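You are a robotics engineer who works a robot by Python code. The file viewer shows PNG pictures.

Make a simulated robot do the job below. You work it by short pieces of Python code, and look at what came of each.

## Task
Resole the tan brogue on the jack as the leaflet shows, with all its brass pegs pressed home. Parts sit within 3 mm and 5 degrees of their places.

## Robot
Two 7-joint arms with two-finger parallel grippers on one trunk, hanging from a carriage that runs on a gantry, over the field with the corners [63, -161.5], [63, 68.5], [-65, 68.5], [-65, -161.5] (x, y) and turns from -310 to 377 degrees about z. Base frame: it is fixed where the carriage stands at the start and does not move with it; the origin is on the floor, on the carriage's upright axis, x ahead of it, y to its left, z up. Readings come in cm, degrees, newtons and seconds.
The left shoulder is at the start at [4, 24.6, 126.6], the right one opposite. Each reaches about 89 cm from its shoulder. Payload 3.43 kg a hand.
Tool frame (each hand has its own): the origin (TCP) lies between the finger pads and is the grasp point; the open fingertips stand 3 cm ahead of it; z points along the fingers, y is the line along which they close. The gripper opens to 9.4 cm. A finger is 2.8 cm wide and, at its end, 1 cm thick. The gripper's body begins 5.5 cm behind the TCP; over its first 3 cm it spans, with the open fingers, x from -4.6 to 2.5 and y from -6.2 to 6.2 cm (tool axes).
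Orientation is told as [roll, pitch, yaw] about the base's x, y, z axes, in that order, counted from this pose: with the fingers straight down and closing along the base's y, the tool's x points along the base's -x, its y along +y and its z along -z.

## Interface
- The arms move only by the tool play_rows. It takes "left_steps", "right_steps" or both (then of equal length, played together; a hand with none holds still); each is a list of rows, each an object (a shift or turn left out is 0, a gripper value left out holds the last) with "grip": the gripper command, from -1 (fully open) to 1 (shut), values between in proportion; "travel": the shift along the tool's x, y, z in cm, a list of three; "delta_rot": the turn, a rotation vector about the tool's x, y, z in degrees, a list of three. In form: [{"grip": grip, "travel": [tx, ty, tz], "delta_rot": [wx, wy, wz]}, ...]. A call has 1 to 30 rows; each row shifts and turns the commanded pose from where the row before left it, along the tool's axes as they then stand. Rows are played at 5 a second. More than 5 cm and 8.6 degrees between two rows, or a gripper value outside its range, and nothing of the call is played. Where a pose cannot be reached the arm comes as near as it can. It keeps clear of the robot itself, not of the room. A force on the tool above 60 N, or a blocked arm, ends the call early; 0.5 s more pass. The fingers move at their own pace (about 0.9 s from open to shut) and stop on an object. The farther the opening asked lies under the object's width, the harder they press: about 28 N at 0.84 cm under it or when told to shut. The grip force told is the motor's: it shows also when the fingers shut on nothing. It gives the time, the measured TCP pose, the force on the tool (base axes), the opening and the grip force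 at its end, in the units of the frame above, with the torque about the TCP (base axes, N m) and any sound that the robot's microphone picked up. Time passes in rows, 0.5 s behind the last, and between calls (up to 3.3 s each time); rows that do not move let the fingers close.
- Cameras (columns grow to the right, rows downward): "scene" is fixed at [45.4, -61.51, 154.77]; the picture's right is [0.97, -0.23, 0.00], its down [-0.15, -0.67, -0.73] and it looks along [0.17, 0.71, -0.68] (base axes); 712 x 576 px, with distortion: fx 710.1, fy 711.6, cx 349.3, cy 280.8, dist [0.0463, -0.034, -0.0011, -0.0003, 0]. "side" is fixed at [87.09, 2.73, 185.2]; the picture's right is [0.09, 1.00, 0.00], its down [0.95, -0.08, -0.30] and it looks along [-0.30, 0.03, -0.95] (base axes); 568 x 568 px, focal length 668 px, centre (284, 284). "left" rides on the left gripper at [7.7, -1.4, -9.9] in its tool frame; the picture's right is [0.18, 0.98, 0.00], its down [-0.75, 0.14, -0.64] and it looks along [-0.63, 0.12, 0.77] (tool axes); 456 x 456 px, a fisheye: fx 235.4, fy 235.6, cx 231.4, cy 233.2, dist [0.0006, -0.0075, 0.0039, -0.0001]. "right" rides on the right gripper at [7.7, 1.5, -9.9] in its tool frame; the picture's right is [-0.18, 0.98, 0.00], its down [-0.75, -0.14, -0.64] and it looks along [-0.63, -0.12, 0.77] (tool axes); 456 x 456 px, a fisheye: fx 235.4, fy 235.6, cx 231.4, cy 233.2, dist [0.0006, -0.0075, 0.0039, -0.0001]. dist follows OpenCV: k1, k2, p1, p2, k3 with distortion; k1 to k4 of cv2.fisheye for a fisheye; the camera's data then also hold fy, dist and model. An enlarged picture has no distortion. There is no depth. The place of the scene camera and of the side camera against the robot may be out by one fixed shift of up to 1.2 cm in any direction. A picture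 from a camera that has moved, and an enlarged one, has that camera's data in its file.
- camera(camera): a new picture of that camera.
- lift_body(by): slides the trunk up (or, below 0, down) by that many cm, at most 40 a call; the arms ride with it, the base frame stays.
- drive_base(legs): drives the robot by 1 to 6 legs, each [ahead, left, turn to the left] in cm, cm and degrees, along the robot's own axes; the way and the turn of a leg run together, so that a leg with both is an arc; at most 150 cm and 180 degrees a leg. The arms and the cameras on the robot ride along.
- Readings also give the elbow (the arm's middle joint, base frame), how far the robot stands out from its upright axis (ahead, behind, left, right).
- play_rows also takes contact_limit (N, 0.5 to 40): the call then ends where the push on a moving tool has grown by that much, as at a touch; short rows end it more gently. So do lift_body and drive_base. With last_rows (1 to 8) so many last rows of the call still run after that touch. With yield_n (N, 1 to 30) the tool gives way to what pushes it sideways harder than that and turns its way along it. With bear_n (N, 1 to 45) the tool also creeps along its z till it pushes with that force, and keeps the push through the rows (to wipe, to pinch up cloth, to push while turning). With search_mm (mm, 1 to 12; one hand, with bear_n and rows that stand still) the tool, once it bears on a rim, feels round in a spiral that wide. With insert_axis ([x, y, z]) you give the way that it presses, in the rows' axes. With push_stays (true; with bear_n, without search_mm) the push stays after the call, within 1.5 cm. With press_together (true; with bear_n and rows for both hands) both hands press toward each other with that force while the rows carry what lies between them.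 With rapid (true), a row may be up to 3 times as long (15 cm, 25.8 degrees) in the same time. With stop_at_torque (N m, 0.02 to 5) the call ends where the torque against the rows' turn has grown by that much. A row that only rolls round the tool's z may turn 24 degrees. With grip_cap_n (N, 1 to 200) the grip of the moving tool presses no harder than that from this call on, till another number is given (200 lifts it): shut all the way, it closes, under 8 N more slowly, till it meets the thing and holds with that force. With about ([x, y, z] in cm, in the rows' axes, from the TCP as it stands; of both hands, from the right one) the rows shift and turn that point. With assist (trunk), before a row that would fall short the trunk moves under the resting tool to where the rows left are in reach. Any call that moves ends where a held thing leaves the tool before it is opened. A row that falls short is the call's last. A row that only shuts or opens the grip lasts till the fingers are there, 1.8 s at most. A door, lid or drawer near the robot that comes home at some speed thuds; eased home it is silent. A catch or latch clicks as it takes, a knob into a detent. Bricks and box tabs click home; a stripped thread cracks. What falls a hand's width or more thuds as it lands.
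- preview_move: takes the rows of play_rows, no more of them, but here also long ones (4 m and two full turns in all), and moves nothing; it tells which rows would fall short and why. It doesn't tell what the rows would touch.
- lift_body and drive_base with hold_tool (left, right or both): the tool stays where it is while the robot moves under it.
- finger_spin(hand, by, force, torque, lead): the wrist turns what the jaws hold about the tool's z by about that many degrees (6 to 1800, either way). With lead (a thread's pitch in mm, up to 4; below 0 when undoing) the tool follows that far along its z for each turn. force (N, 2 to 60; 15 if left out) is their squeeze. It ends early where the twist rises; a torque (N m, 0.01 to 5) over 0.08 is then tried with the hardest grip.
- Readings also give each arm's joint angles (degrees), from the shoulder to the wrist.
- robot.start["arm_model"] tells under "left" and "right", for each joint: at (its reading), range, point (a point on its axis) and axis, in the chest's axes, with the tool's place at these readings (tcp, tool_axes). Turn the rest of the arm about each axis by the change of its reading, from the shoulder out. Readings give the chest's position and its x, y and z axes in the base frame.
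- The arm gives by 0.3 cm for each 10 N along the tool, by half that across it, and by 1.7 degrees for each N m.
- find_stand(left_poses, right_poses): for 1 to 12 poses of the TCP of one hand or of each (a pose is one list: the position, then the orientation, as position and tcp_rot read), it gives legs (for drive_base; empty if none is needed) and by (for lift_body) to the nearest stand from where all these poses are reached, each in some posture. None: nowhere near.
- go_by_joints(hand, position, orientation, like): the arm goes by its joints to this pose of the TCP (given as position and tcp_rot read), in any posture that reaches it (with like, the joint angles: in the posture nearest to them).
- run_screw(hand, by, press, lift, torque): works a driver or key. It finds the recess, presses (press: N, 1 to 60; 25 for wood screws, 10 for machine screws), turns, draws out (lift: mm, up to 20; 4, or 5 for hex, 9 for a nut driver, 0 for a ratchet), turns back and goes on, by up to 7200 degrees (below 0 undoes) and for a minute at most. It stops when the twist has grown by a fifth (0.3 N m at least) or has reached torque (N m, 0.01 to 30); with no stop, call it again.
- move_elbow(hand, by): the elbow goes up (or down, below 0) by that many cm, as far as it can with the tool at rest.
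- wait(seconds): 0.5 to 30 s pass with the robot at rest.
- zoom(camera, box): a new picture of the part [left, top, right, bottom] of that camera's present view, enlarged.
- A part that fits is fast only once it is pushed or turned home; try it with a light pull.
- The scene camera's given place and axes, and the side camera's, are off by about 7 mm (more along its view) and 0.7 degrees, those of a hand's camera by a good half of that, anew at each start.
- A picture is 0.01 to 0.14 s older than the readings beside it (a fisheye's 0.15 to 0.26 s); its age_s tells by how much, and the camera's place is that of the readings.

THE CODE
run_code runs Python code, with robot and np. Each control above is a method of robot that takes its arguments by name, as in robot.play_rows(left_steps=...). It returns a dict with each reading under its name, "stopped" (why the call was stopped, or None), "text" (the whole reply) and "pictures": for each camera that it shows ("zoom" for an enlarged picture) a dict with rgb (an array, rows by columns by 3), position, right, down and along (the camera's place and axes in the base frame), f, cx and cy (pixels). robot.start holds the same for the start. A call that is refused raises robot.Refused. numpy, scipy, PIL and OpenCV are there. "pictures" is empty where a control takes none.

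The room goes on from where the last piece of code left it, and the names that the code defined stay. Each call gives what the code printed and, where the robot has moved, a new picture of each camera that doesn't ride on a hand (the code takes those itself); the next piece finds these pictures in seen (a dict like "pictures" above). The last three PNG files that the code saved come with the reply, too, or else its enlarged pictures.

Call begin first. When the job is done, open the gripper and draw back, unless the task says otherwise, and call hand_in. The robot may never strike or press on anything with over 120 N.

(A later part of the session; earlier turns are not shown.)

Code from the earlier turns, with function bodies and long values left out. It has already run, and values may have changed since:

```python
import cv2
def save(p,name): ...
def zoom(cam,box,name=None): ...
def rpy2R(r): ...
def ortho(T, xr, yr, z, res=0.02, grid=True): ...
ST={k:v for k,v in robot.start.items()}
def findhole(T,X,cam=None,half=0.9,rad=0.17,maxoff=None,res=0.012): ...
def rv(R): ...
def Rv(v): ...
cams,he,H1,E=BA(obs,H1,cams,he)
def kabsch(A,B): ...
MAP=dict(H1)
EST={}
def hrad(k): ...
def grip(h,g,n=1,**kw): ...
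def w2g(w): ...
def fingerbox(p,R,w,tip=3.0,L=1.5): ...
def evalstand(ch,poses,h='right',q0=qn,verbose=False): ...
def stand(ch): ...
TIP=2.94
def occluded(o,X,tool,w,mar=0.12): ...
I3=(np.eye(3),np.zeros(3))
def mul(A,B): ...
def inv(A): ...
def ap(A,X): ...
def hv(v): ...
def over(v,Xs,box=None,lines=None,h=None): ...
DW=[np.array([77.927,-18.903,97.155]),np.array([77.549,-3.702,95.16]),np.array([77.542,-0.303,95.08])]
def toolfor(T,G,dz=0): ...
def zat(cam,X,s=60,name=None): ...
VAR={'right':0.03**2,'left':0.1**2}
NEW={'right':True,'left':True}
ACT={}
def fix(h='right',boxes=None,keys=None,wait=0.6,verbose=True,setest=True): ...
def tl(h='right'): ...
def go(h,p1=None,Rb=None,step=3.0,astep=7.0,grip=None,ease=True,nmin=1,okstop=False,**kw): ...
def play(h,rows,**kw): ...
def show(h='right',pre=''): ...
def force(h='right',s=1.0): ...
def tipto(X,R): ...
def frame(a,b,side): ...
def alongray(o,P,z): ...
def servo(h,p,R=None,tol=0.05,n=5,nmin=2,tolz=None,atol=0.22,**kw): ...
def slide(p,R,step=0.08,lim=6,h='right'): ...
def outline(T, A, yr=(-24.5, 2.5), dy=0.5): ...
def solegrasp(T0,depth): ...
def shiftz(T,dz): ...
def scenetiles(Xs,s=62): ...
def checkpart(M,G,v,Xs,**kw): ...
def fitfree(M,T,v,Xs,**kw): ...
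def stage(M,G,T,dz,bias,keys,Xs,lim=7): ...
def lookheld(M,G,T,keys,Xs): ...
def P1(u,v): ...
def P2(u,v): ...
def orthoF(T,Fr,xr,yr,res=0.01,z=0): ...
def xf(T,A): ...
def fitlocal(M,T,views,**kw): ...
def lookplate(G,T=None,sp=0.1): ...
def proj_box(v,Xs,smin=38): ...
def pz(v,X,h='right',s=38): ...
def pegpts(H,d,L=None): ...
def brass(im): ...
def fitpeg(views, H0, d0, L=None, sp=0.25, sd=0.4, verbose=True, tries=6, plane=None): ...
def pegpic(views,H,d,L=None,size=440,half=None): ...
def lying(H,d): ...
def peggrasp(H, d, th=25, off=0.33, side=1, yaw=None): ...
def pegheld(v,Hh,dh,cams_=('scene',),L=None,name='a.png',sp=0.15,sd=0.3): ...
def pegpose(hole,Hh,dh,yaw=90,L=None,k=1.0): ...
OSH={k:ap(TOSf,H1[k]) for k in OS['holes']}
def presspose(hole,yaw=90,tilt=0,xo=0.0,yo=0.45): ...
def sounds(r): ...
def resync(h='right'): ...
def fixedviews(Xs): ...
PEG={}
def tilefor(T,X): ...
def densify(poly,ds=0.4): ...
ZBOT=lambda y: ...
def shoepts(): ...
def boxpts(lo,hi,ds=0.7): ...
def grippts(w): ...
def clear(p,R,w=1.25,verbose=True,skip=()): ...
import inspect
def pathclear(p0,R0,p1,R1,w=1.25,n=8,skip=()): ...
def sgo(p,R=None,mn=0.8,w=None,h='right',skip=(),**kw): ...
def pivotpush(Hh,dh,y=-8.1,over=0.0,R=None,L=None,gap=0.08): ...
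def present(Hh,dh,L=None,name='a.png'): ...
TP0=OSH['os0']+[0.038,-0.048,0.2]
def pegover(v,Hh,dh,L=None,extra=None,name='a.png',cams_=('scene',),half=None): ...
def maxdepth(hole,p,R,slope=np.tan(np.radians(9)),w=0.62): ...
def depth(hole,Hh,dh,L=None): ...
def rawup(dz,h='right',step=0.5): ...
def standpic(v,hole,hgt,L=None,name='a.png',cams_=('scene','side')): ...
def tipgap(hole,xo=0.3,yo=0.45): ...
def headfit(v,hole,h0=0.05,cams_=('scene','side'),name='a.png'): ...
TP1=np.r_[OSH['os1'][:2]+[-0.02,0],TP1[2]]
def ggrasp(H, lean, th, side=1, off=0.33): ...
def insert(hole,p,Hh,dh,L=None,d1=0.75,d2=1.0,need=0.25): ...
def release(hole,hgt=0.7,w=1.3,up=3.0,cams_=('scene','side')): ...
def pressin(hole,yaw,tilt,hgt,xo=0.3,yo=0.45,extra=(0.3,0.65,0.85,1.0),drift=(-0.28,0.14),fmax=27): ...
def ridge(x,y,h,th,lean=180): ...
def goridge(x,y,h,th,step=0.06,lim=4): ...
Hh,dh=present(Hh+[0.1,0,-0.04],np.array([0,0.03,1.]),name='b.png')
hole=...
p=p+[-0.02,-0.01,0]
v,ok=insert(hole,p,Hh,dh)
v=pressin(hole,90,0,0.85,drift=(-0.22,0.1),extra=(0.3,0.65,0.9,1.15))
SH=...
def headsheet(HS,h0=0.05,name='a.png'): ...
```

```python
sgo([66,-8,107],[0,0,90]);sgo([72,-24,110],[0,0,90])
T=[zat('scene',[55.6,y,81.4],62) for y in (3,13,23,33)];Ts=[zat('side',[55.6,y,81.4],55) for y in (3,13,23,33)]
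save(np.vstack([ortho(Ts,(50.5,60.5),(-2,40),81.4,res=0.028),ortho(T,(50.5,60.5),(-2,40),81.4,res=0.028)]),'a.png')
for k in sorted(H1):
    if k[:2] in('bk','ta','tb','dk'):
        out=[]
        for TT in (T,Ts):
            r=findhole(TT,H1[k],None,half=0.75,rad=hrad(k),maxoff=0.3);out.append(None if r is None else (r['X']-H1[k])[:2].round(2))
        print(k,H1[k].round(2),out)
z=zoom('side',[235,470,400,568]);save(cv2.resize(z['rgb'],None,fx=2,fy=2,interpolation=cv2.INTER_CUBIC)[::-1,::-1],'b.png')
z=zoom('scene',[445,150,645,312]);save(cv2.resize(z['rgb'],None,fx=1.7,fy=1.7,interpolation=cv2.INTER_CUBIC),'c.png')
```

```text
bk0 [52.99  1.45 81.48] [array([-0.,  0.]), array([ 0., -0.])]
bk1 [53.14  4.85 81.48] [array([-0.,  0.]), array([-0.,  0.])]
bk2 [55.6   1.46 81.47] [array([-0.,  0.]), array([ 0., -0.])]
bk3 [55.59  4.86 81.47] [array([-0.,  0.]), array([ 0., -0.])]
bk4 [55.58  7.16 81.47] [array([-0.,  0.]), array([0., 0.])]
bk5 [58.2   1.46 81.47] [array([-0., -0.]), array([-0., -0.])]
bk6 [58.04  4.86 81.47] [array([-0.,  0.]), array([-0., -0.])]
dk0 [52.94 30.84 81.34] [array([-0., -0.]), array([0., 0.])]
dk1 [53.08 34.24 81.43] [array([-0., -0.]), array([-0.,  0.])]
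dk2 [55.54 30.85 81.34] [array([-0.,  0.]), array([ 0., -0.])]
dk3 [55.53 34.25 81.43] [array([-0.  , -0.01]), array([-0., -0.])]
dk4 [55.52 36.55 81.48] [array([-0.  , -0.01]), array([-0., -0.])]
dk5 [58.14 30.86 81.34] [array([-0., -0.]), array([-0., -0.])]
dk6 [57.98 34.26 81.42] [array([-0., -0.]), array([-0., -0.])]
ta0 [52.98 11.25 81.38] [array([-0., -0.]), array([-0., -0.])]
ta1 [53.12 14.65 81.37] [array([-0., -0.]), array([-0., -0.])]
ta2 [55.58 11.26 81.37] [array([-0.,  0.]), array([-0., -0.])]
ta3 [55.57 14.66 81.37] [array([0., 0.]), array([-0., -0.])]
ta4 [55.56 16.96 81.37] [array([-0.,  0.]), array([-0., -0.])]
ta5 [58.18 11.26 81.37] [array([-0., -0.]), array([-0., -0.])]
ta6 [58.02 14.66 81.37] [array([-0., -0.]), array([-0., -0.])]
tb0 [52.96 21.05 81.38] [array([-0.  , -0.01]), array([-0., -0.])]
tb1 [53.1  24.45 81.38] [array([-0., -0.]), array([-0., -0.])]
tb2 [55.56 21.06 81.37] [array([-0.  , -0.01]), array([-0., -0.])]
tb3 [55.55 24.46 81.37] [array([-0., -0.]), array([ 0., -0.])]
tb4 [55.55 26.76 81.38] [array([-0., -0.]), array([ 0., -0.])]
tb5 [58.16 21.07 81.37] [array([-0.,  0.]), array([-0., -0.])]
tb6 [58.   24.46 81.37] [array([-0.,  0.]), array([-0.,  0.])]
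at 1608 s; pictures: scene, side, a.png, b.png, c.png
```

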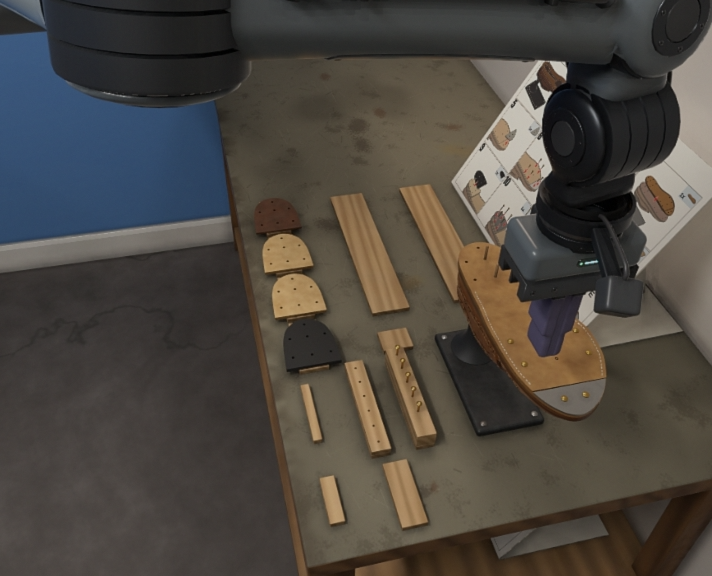

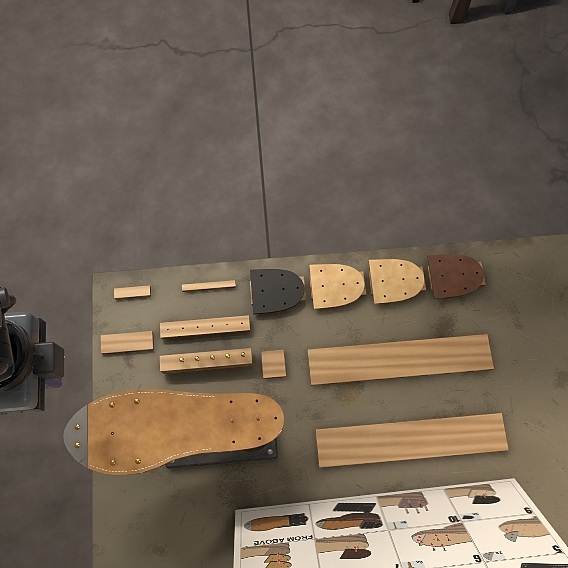

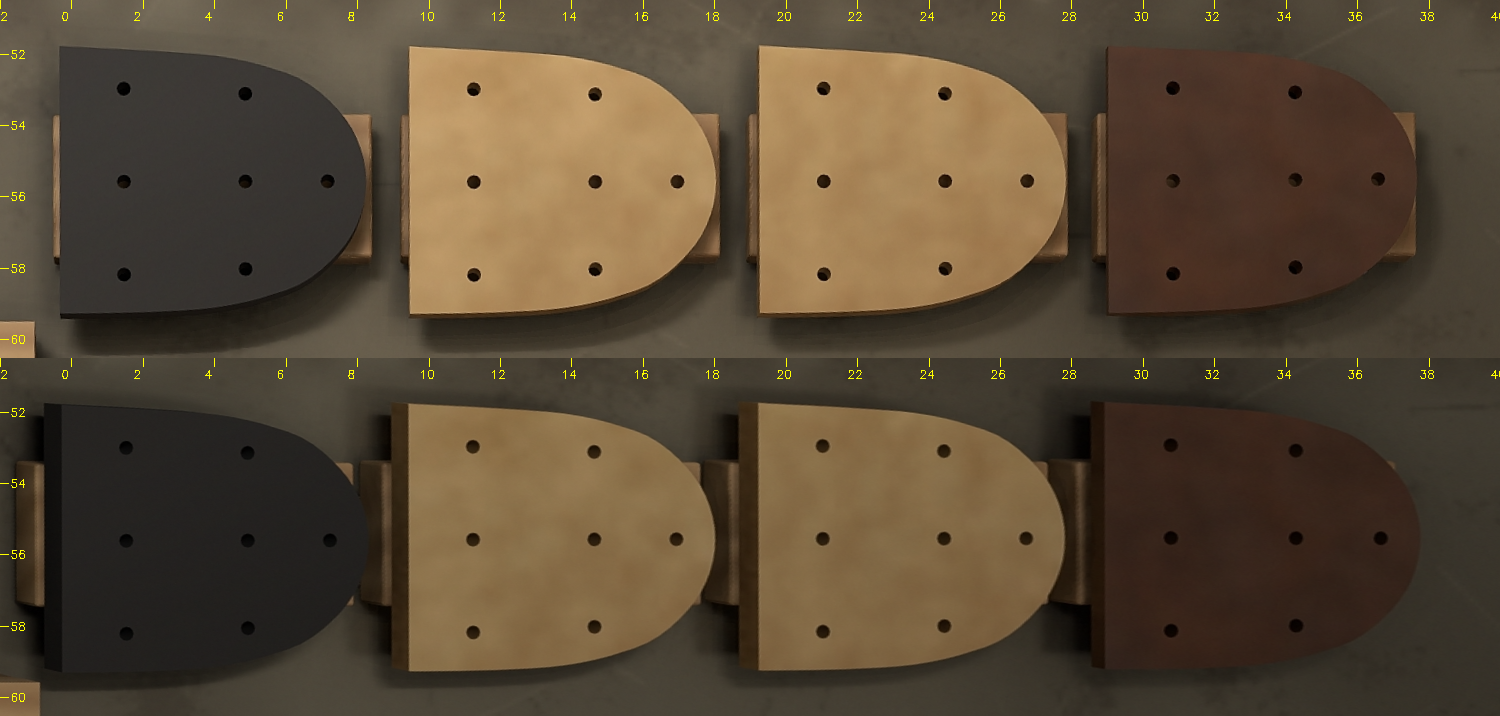

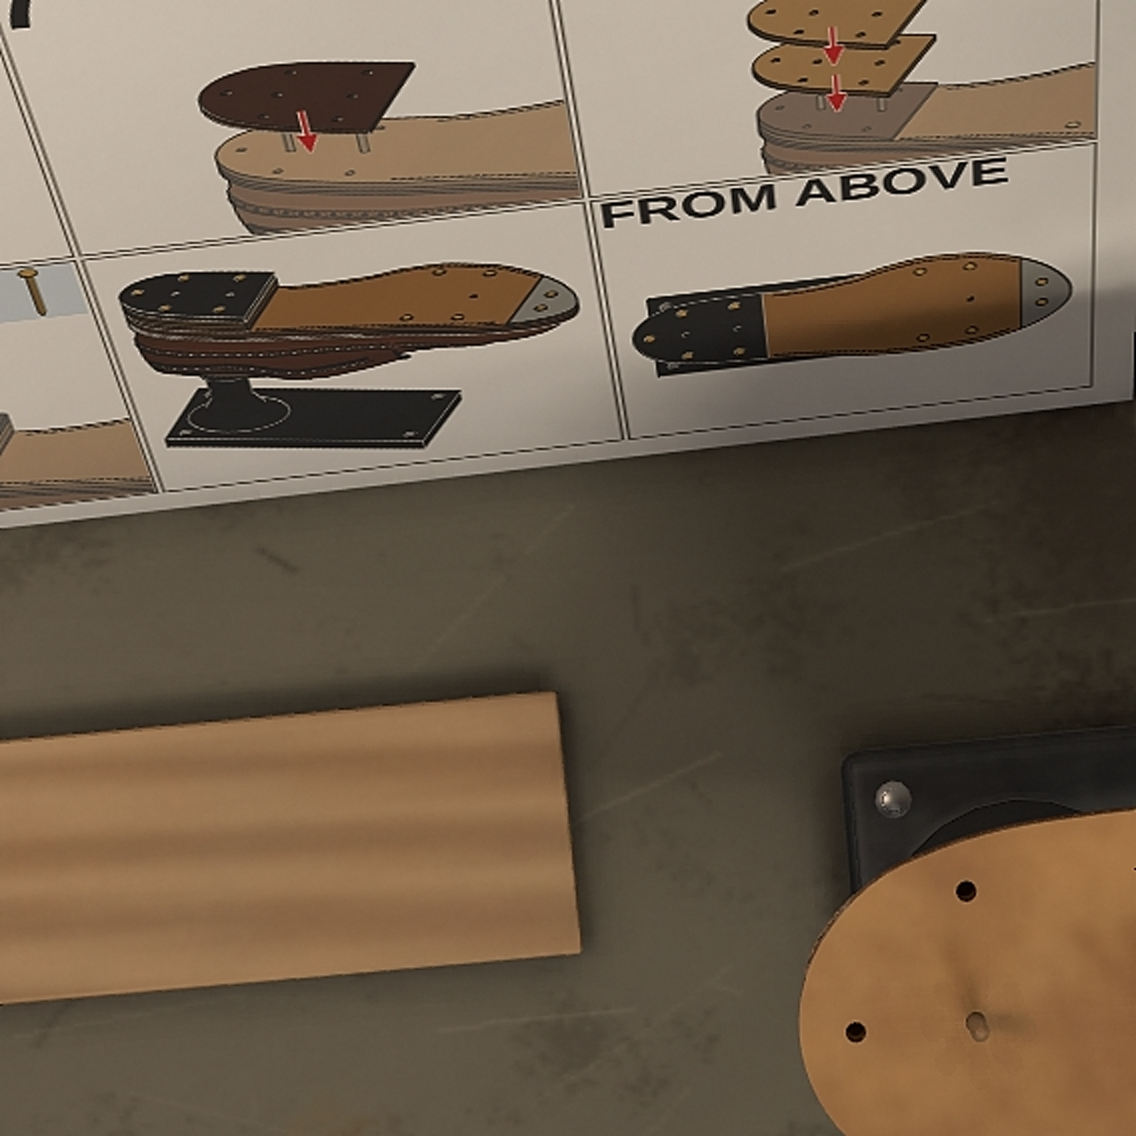

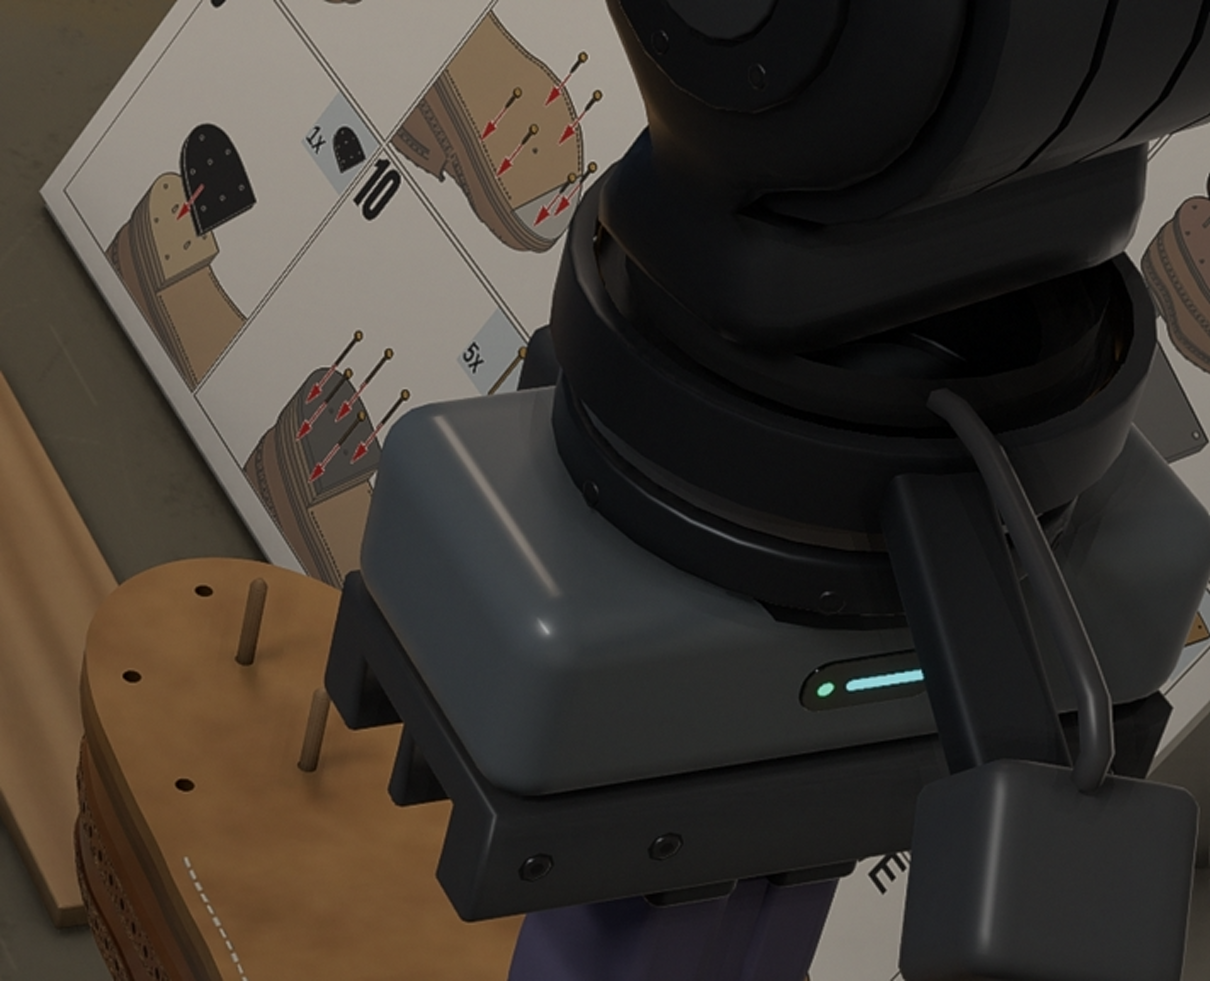

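```python
ZR=80.78
def liftmodel(n):
    ho={n+str(i):H1[n+str(i)].copy() for i in range(7)};return dict(holes=ho,c=(ho[n+'2']+ho[n+'3'])/2)
def lifttarget(n,ztop):
    A=np.array([H1[n+str(i)] for i in range(7)]);B=np.array([OSH[k] for k in('os7','os8','os9','os10','os11','os12','os13')]).copy()
    B[:,:2]+=((np.array(DW[1])+np.array(DW[2]))/2-(OSH['os9']+OSH['os10'])/2)[:2];B[:,2]=ztop
    T=kabsch(A,B);print('target rot',np.degrees(rv(T[0])).round(2),'res',np.abs(ap(T,A)-B).max().round(3));return T
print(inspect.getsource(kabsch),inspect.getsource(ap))
n='dk';M=liftmodel(n);Tt=lifttarget(n,96.59)
def liftgrasp(n):
    c=(H1[n+'2']+H1[n+'3'])/2;return np.array([c[0]-0.06,c[1],ZR+0.07+TIP]),rpy2R([0,0,90.2])
pg,Rg=liftgrasp(n)
for ch in (ST['chest position'],[22,36,136],[20,40,136]):
    evalstand(ch,[(pg,Rg),(pg+[0,0,10],Rg),[77.5,-2,99,0,0,90],[77.5,-2,104,0,0,90]],q0=[90,30,-120,100,-60,0,70],verbose=True)
```

```text
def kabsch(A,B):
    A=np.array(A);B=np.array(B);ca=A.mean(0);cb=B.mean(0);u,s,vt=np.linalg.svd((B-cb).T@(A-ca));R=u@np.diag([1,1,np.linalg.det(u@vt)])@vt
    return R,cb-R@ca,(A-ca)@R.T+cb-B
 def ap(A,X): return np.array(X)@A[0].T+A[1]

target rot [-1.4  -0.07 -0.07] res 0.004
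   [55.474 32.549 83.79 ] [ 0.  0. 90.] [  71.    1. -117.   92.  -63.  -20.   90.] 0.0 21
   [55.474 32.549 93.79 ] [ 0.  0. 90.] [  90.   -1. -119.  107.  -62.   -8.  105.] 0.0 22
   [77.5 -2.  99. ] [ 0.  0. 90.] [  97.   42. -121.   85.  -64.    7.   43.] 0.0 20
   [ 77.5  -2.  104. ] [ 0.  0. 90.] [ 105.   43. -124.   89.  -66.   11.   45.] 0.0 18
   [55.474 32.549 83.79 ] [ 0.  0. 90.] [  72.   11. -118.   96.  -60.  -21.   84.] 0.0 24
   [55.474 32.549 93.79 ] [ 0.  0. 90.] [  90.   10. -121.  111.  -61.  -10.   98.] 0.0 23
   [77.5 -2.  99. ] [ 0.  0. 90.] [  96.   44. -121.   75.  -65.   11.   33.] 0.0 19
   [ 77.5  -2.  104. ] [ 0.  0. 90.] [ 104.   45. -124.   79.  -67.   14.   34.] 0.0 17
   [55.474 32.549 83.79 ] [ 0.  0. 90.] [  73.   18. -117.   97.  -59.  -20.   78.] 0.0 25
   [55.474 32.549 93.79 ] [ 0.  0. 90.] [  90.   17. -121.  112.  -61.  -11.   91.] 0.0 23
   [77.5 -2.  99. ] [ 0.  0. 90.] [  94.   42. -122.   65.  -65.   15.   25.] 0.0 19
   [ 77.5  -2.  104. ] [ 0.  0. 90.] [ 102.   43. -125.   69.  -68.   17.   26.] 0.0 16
at 1608 s; pictures: none, as the robot has not moved
```

```python
Tt=Tt[:2]
sgo([62,0,107],[0,0,90])
stand([23.5,37,136]);VAR['right']=0.1**2;NEW['right']=True
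grip('right',w2g(8.7),n=3,grip_cap_n=200)
def liftapproach(n):
    pg,Rg=liftgrasp(n)
    go('right',pg+[0,0,9],Rg);v=fix(verbose=False)
    go('right',pg+[0,0,2.5],Rg,step=1.5)
    v=servo('right',pg+[0,0,1.2],Rg,tol=0.08,nmin=1,n=3,tolz=0.1,atol=0.3)
    r,F=slide(pg,EST['right'][1],step=0.15,lim=4)
    v=servo('right',pg,Rg,tol=0.08,nmin=1,n=4,tolz=0.05,atol=0.3);show()
    return v
v=liftapproach(n)
X,Ln=fingerbox(*ACT['right'],ST['right_grip_width'],tip=TIP)
save(cv2.resize(v['F']['rgb'],None,fx=2,fy=2),'a.png');z=zat('scene',M['c'],62);save(z,'b.png')
```

```text
chest [23.36, 37.08, 136.17] [23.52, 37.43, 1.5]
servo 3 at [55.483 32.584 84.967] [-0.27  0.07 90.47] err [ 0.009  0.035 -0.023] [-0.07 -0.27  0.27] cmd err [ 0.007  0.01  -0.011] n 11
slide: z left 0.00 F [ 0.5 -0.3  0. ] T [-0.02  0.01  0.01]
servo 1 at [55.526 32.61  83.839] [-0.23  0.07 90.47] err [0.052 0.061 0.049] [-0.07 -0.23  0.27] cmd err [0.018 0.014 0.015] n 11
 r [55.68, 32.62, 83.86] [-0.3, 0.0, 90.4] F [-0.2, -0.4, -0.4] T [0.04, -0.02, 0.0] w 8.75 gf 0.2
at 1631 s; pictures: scene, side, a.png, b.png
```

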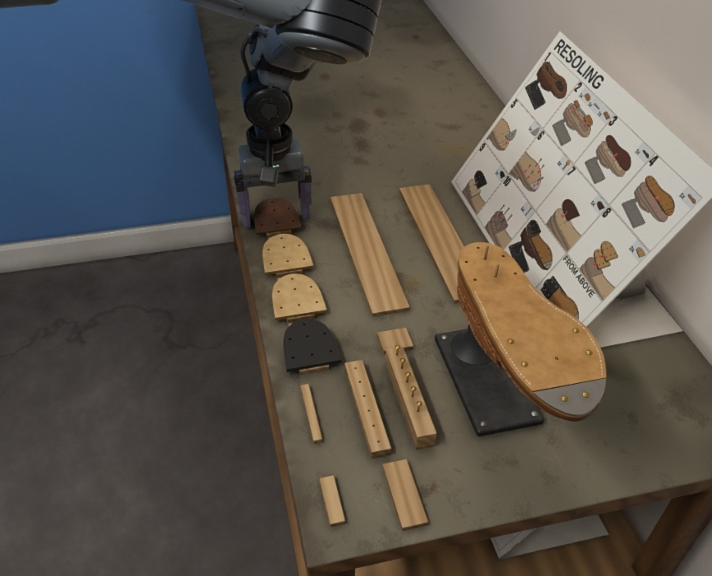

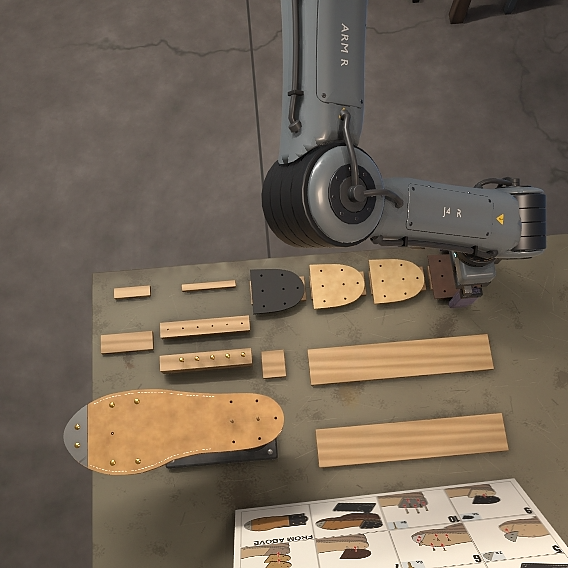

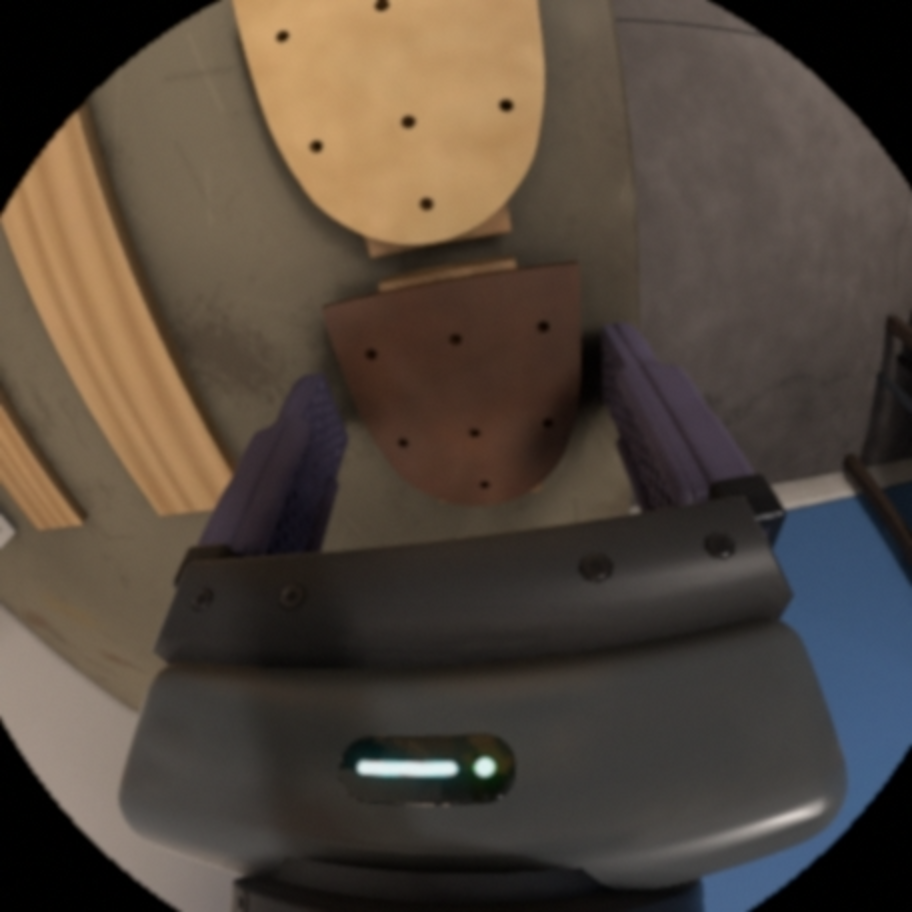

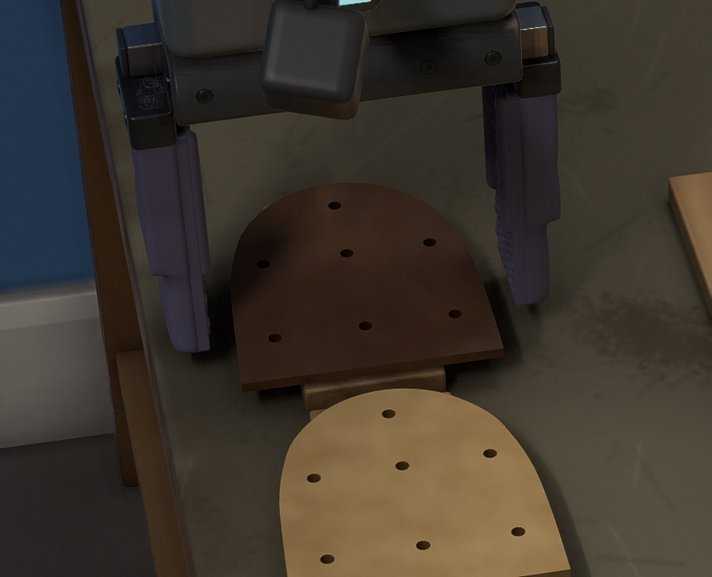

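```python
def liftpick(n,M):
    for i in range(7): MAP.pop(n+str(i),None)
    G=mul(inv(tl()),I3)
    grip('right',w2g(7.75),n=2);grip('right',1,n=5,grip_cap_n=18);show()
    go('right',EST['right'][0]+[0,0,1.0],step=0.25);show()
    go('right',EST['right'][0]+[0,0,5],step=1.5);v=fix()
    Tp,Tc=checkpart(M,G,v,[ap(mul(tl(),G),M['c'])],sr=(2,2,3));G=mul(inv(tl()),Tp);show()
    return G,v,Tp
G,v,Tp=liftpick(n,M)
save(over(v,ap(Tp,list(M['holes'].values()))),'a.png')
```

```text
r [55.68, 32.62, 83.86] [-0.3, 0.0, 90.4] F [-1.1, -0.2, 1.2] T [-0.02, -0.02, 0.02] w 7.24 gf 16.2
 r [55.57, 32.69, 84.9] [-0.3, 0.0, 90.4] F [0.5, -0.7, -0.3] T [-0.05, 0.03, 0.02] w 7.24 gf 16.5
fix [55.461 32.558 89.719] [-0.191  0.089 90.449] n 8 e 0.32 sd 0.019 vs read [-0.116 -0.066 -0.008] vs est [-0.032 -0.005 -0.086] [-0.02  0.04 -0.02]
part d [ 0.018  0.029 -0.003] rot [-0.13 -0.43  0.05] holes 11 edges 0 res 0.15 sd [0.003 0.01  0.009 0.071 0.093 0.061]
 r [55.6, 32.63, 89.7] [-0.3, 0.0, 90.4] F [-0.6, 0.4, -0.5] T [0.01, 0.0, 0.02] w 7.24 gf 16.3
at 1637 s; pictures: scene, side, a.png
```

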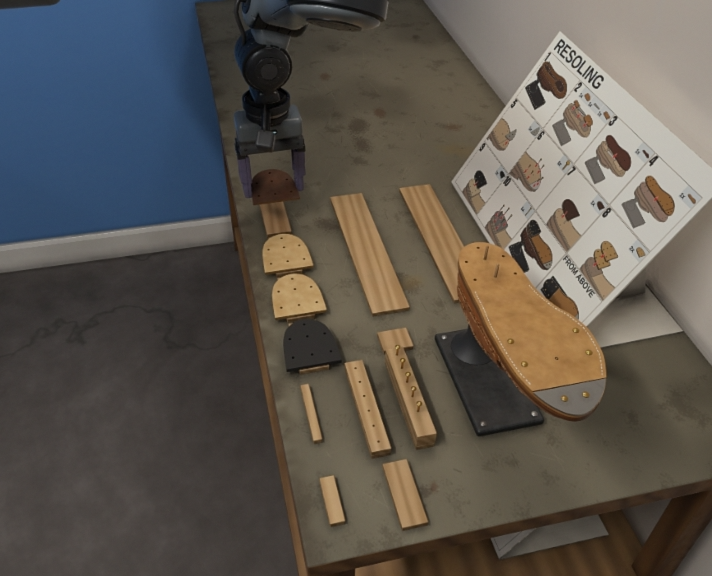

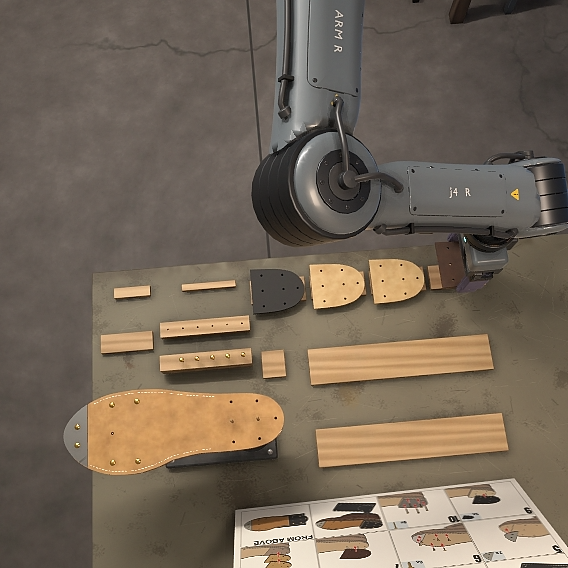

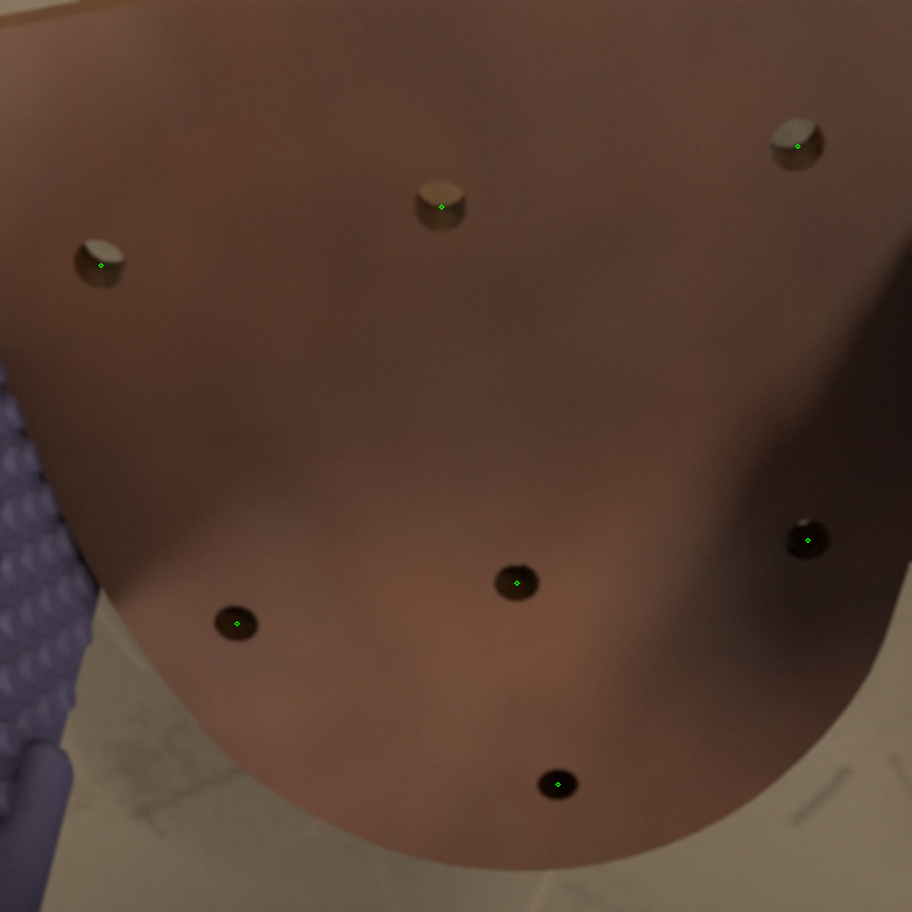

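```python
for k in ('os7','os8','os11','os12','os13'): MAP.pop(k,None)
def lifthover(M,G,Tt,dz):
    p,R=toolfor(Tt,G,dz)
    go('right',[EST['right'][0][0]+3,EST['right'][0][1]-2,100]);go('right',[68,8,106.5],R);go('right',p+[0,0,2.5],R);v=fix()
    v=servo('right',p+[0,0,0.5],R,tol=0.06,nmin=1,n=3,tolz=0.1)
    Tp,Tc=checkpart(M,G,v,[ap(mul(tl(),G),M['c'])],sr=(2,2,3));G=mul(inv(tl()),Tp)
    p,R=toolfor(Tt,G,dz)
    v=servo('right',p,R,tol=0.04,nmin=2,n=7,tolz=0.1)
    Tp,Tc=checkpart(M,G,v,[ap(mul(tl(),G),M['c'])],sr=(2,2,3))
    A=np.array(list(M['holes'].values()));print('hole offsets',(ap(Tp,A)-ap(Tt,A))[[2,3]].round(3).tolist(),'rot',np.degrees(rv(Tp[0]@Tt[0].T)).round(2))
    return G,v,Tp,Tc
G,v,Tp,Tc=lifthover(M,G,Tt,2.4)
save(Tc[0],'a.png');show()
```

```text
fix [ 77.41   -1.684 104.17 ] [ 0.122  1.406 90.424] n 23 e 0.28 sd 0.028 vs read [-0.019 -0.118  0.005] vs est [-0.126  0.233  0.22 ] [-0.07 -0.02  0.07]
servo 3 at [ 77.487  -1.96  101.874] [ 0.12  1.39 90.41] err [-0.049 -0.044 -0.076] [-0.05 -0.03  0.05] cmd err [-0.014 -0.015 -0.021] n 22
part d [ 0.006 -0.045  0.053] rot [-0.18  0.17  0.1 ] holes 11 edges 0 res 0.39 sd [0.004 0.008 0.009 0.077 0.112 0.066]
servo 7 at [ 77.52   -1.802 101.388] [-0.07  1.09 90.2 ] err [-0.002  0.077 -0.01 ] [ 0.07 -0.04 -0.05] cmd err [-0.001  0.006 -0.003] n 23
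part d [-0.005  0.001  0.005] rot [-0.19 -0.09 -0.03] holes 12 edges 0 res 0.34 sd [0.004 0.007 0.008 0.08  0.107 0.057]
hole offsets [[-0.008, 0.081, 2.398], [-0.004, 0.081, 2.391]] rot [-0.12 -0.13 -0.08]
 r [77.44, -1.79, 101.38] [0.0, 1.1, 90.2] F [0.5, -0.5, 0.4] T [0.0, 0.02, 0.03] w 7.24 gf 16.6
at 1662 s; pictures: scene, side, a.png
```

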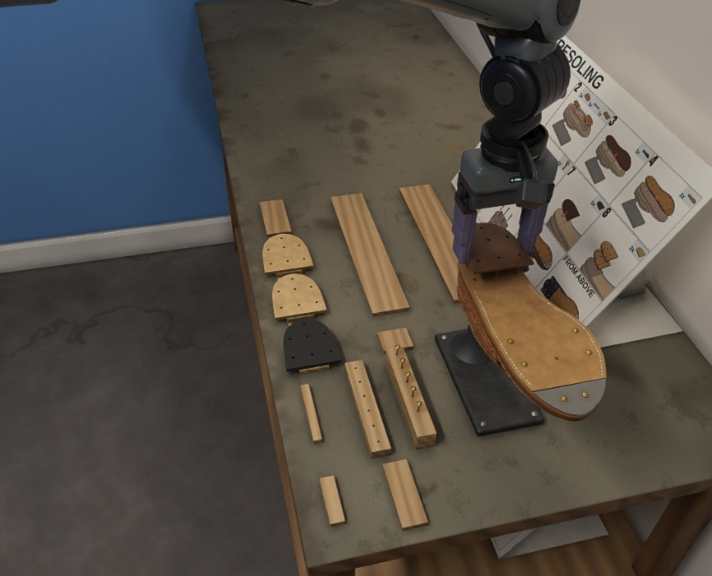

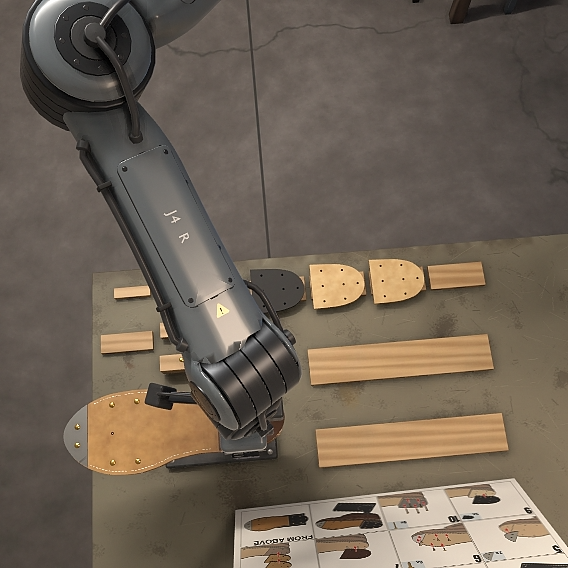

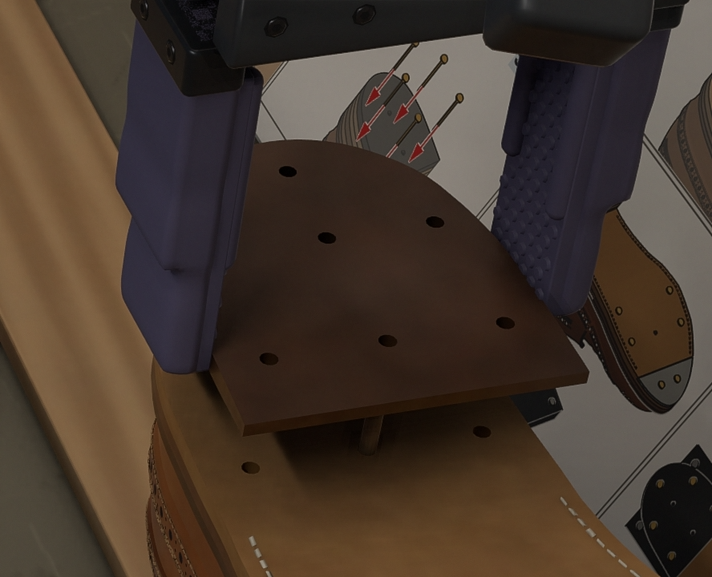

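```python
def liftstate(M,G,Tt,name='a.png'):
    v=fix(setest=False,wait=0,verbose=False);Tp,Tc=checkpart(M,G,v,[ap(mul(tl(),G),M['c'])],sr=(2,2,3))
    A=np.array(list(M['holes'].values()));print('hole offsets',(ap(Tp,A)-ap(Tt,A))[[2,3]].round(3).tolist(),'rot',np.degrees(rv(Tp[0]@Tt[0].T)).round(2))
    if name: save(Tc[0],name)
    return Tp,(ap(Tp,M['c'])-ap(Tt,M['c']))[2]
p,R=toolfor(Tt,G,0)
r,F=slide(p-[0,0,0.3],EST['right'][1],step=0.07,lim=6)
Tp,gapz=liftstate(M,G,Tt);show()
```

```text
slide: z left 0.00 F [-0.9 -0.4  4. ] T [-0.1   0.1  -0.01]
part d [-0.007  0.006  0.003] rot [-0.1  -0.1  -0.03] holes 9 edges 0 res 0.29 sd [0.004 0.006 0.008 0.096 0.11  0.054]
hole offsets [[-0.004, -0.013, -0.085], [0.001, -0.013, -0.091]] rot [-0.1  -0.02 -0.08]
 r [77.54, -2.0, 98.93] [0.0, 1.2, 90.3] F [-0.9, -0.4, 4.0] T [-0.1, 0.1, -0.01] w 7.24 gf 16.4
at 1671 s; pictures: scene, side, a.png
```

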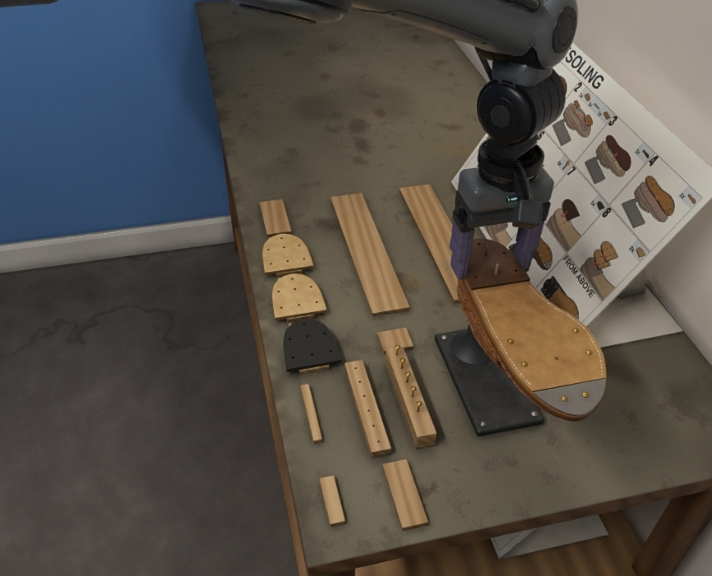

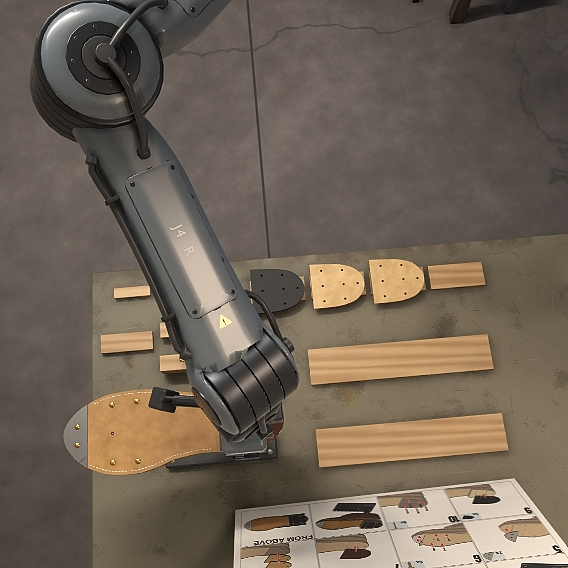

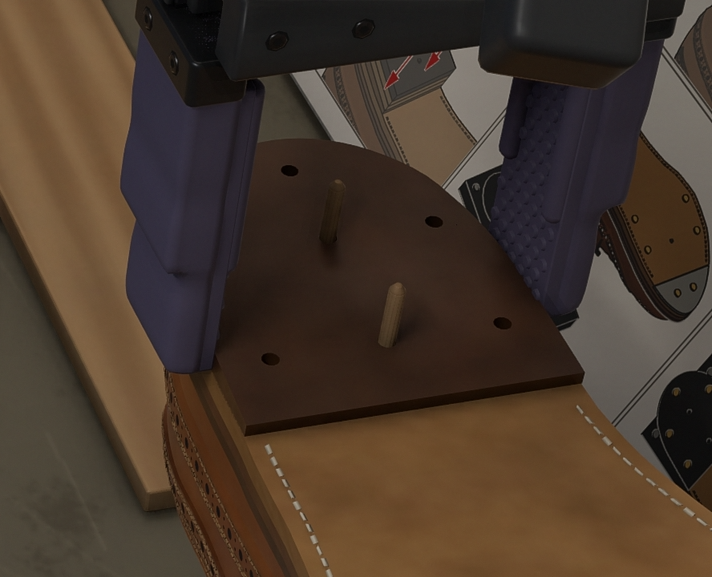

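```python
def liftrelease(M,Tt):
    rawup(0.1,step=0.1);grip('right',w2g(8.7),n=4);show()
    rawup(4.0);resync();v=fix(verbose=False)
    Tp,Tc=fitfree(M,Tt,v,[ap(Tt,M['c'])],sr=(2,2,3))
    A=np.array(list(M['holes'].values()));print('placed: offsets',(ap(Tp,A)-ap(Tt,A))[[2,3]].round(3).tolist(),'rot',np.degrees(rv(Tp[0]@Tt[0].T)).round(2),'top z',ap(Tp,A)[:,2].round(2))
    save(Tc[0],'b.png');return Tp
PLACED={};PLACED['dk']=liftrelease(M,Tt)
go('right',[68,10,106],[0,0,90])
n='tb';M=liftmodel(n);Tt=lifttarget(n,ap(PLACED['dk'],H1['dk2'])[2]+0.52)[:2]
v=liftapproach(n);zat('scene',M['c'],62,'a.png')
```

```text
r [77.51, -1.88, 98.79] [0.0, 1.2, 90.3] F [0.0, 0.2, 0.6] T [-0.01, 0.0, 0.03] w 8.72 gf 0.0
part d [ 0.002 -0.004 -0.089] rot [-0.08  0.03 -0.04] holes 10 edges 0 res 0.21 sd [0.003 0.005 0.007 0.088 0.098 0.051]
placed: offsets [[0.001, -0.004, -0.087], [0.004, -0.004, -0.092]] rot [-0.08  0.03 -0.04] top z [96.5  96.5  96.5  96.5  96.49 96.5  96.5 ]
target rot [-0.03 -0.06 -0.05] res 0.005
servo 3 at [55.579 22.776 84.933] [-0.01 -0.26 90.21] err [ 0.086  0.016 -0.057] [ 0.26 -0.01  0.01] cmd err [ 0.023  0.004 -0.013] n 12
slide: z left 0.00 F [-0.4  0.3 -0.1] T [-0.01 -0.01 -0.02]
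servo 1 at [55.508 22.7   83.791] [-0.02 -0.26 90.21] err [ 0.015 -0.06   0.001] [ 0.26 -0.02  0.01] cmd err [ 0.001 -0.015 -0.002] n 12
 r [55.66, 22.82, 83.71] [0.0, -0.2, 90.2] F [-0.1, -0.2, 1.0] T [-0.01, 0.0, 0.0] w 8.72 gf 0.1
at 1693 s; pictures: scene, side, b.png, a.png
```

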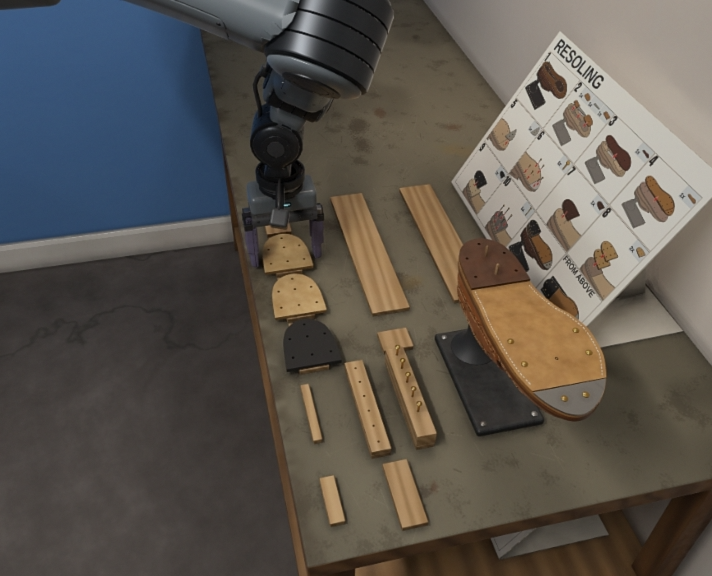

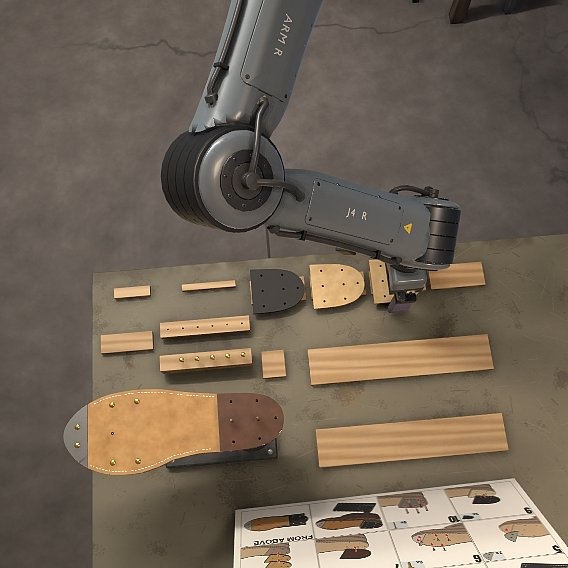

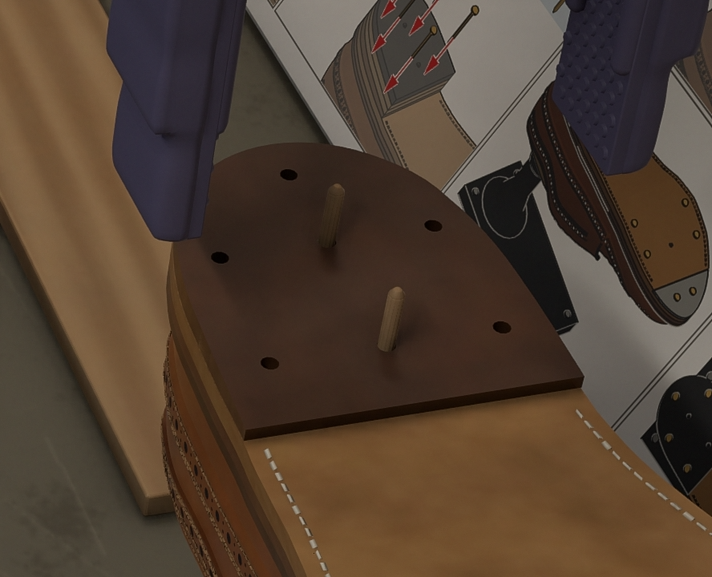

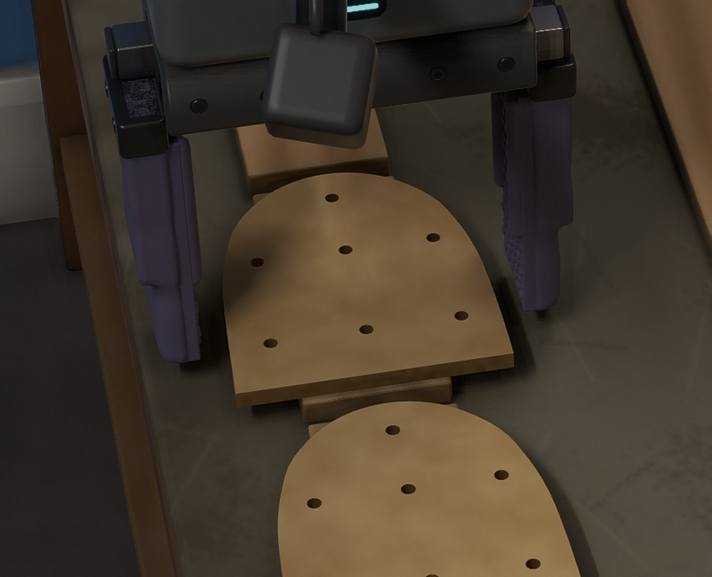

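```python
ZR=80.88
pg,Rg=liftgrasp(n);v=servo('right',pg,Rg,tol=0.08,nmin=1,n=4,tolz=0.045,atol=0.3)
G,v,Tp=liftpick(n,M)
G,v,Tp,Tc=lifthover(M,G,Tt,98.1+0.35-96.5)
save(Tc[0],'a.png');show()
```

```text
servo 4 at [55.577 22.731 83.851] [-0.01 -0.26 90.21] err [ 0.084 -0.028 -0.039] [ 0.26 -0.01  0.01] cmd err [ 0.019 -0.004 -0.006] n 12
 r [55.67, 22.9, 83.72] [0.1, 0.2, 90.2] F [0.5, -0.5, 0.7] T [0.06, 0.03, 0.0] w 7.21 gf 16.1
 r [55.55, 22.7, 85.03] [0.1, 0.2, 90.3] F [-0.7, 0.0, -0.2] T [0.01, -0.01, -0.01] w 7.21 gf 16.7
fix [55.346 22.904 89.699] [ 0.07   0.277 90.185] n 8 e 0.23 sd 0.019 vs read [-0.053 -0.154  0.01 ] vs est [-0.166  0.148 -0.185] [-0.54  0.08 -0.03]
part d [ 0.033 -0.017  0.014] rot [ 0.46 -0.32  0.21] holes 14 edges 0 res 0.15 sd [0.002 0.006 0.006 0.066 0.088 0.044]
 r [55.44, 23.07, 89.64] [0.0, 0.2, 90.3] F [0.9, -0.8, -0.8] T [-0.01, -0.03, 0.02] w 7.21 gf 16.5
fix [ 77.492  -2.028 103.933] [-0.131  0.08  90.147] n 20 e 0.28 sd 0.029 vs read [-0.058  0.067  0.01 ] vs est [-0.055 -0.037 -0.003] [ 0.15 -0.38  0.19]
servo 2 at [ 77.591  -1.931 101.937] [ 0.27  0.03 89.84] err [0.044 0.059 0.002] [ 0.19  0.02 -0.12] cmd err [ 0.015  0.021 -0.   ] n 20
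part d [ 0.004 -0.021  0.021] rot [-0.17  0.17  0.05] holes 13 edges 0 res 0.76 sd [0.005 0.009 0.01  0.091 0.168 0.098]
servo 7 at [ 77.504  -1.996 101.369] [ 0.32  0.06 89.83] err [-0.032 -0.019 -0.047] [-0.    0.23 -0.07] cmd err [-0.01   0.002 -0.011] n 20
part d [-0.003 -0.003  0.009] rot [-0.15 -0.12 -0.02] holes 13 edges 0 res 0.28 sd [0.003 0.006 0.007 0.073 0.105 0.052]
hole offsets [[-0.048, -0.022, 1.917], [-0.042, -0.022, 1.908]] rot [-0.16  0.12 -0.09]
 r [77.52, -2.01, 101.34] [0.3, 0.1, 89.9] F [0.4, -0.1, 0.4] T [0.01, -0.06, 0.01] w 7.21 gf 16.5
at 1727 s; pictures: scene, side, a.png
```

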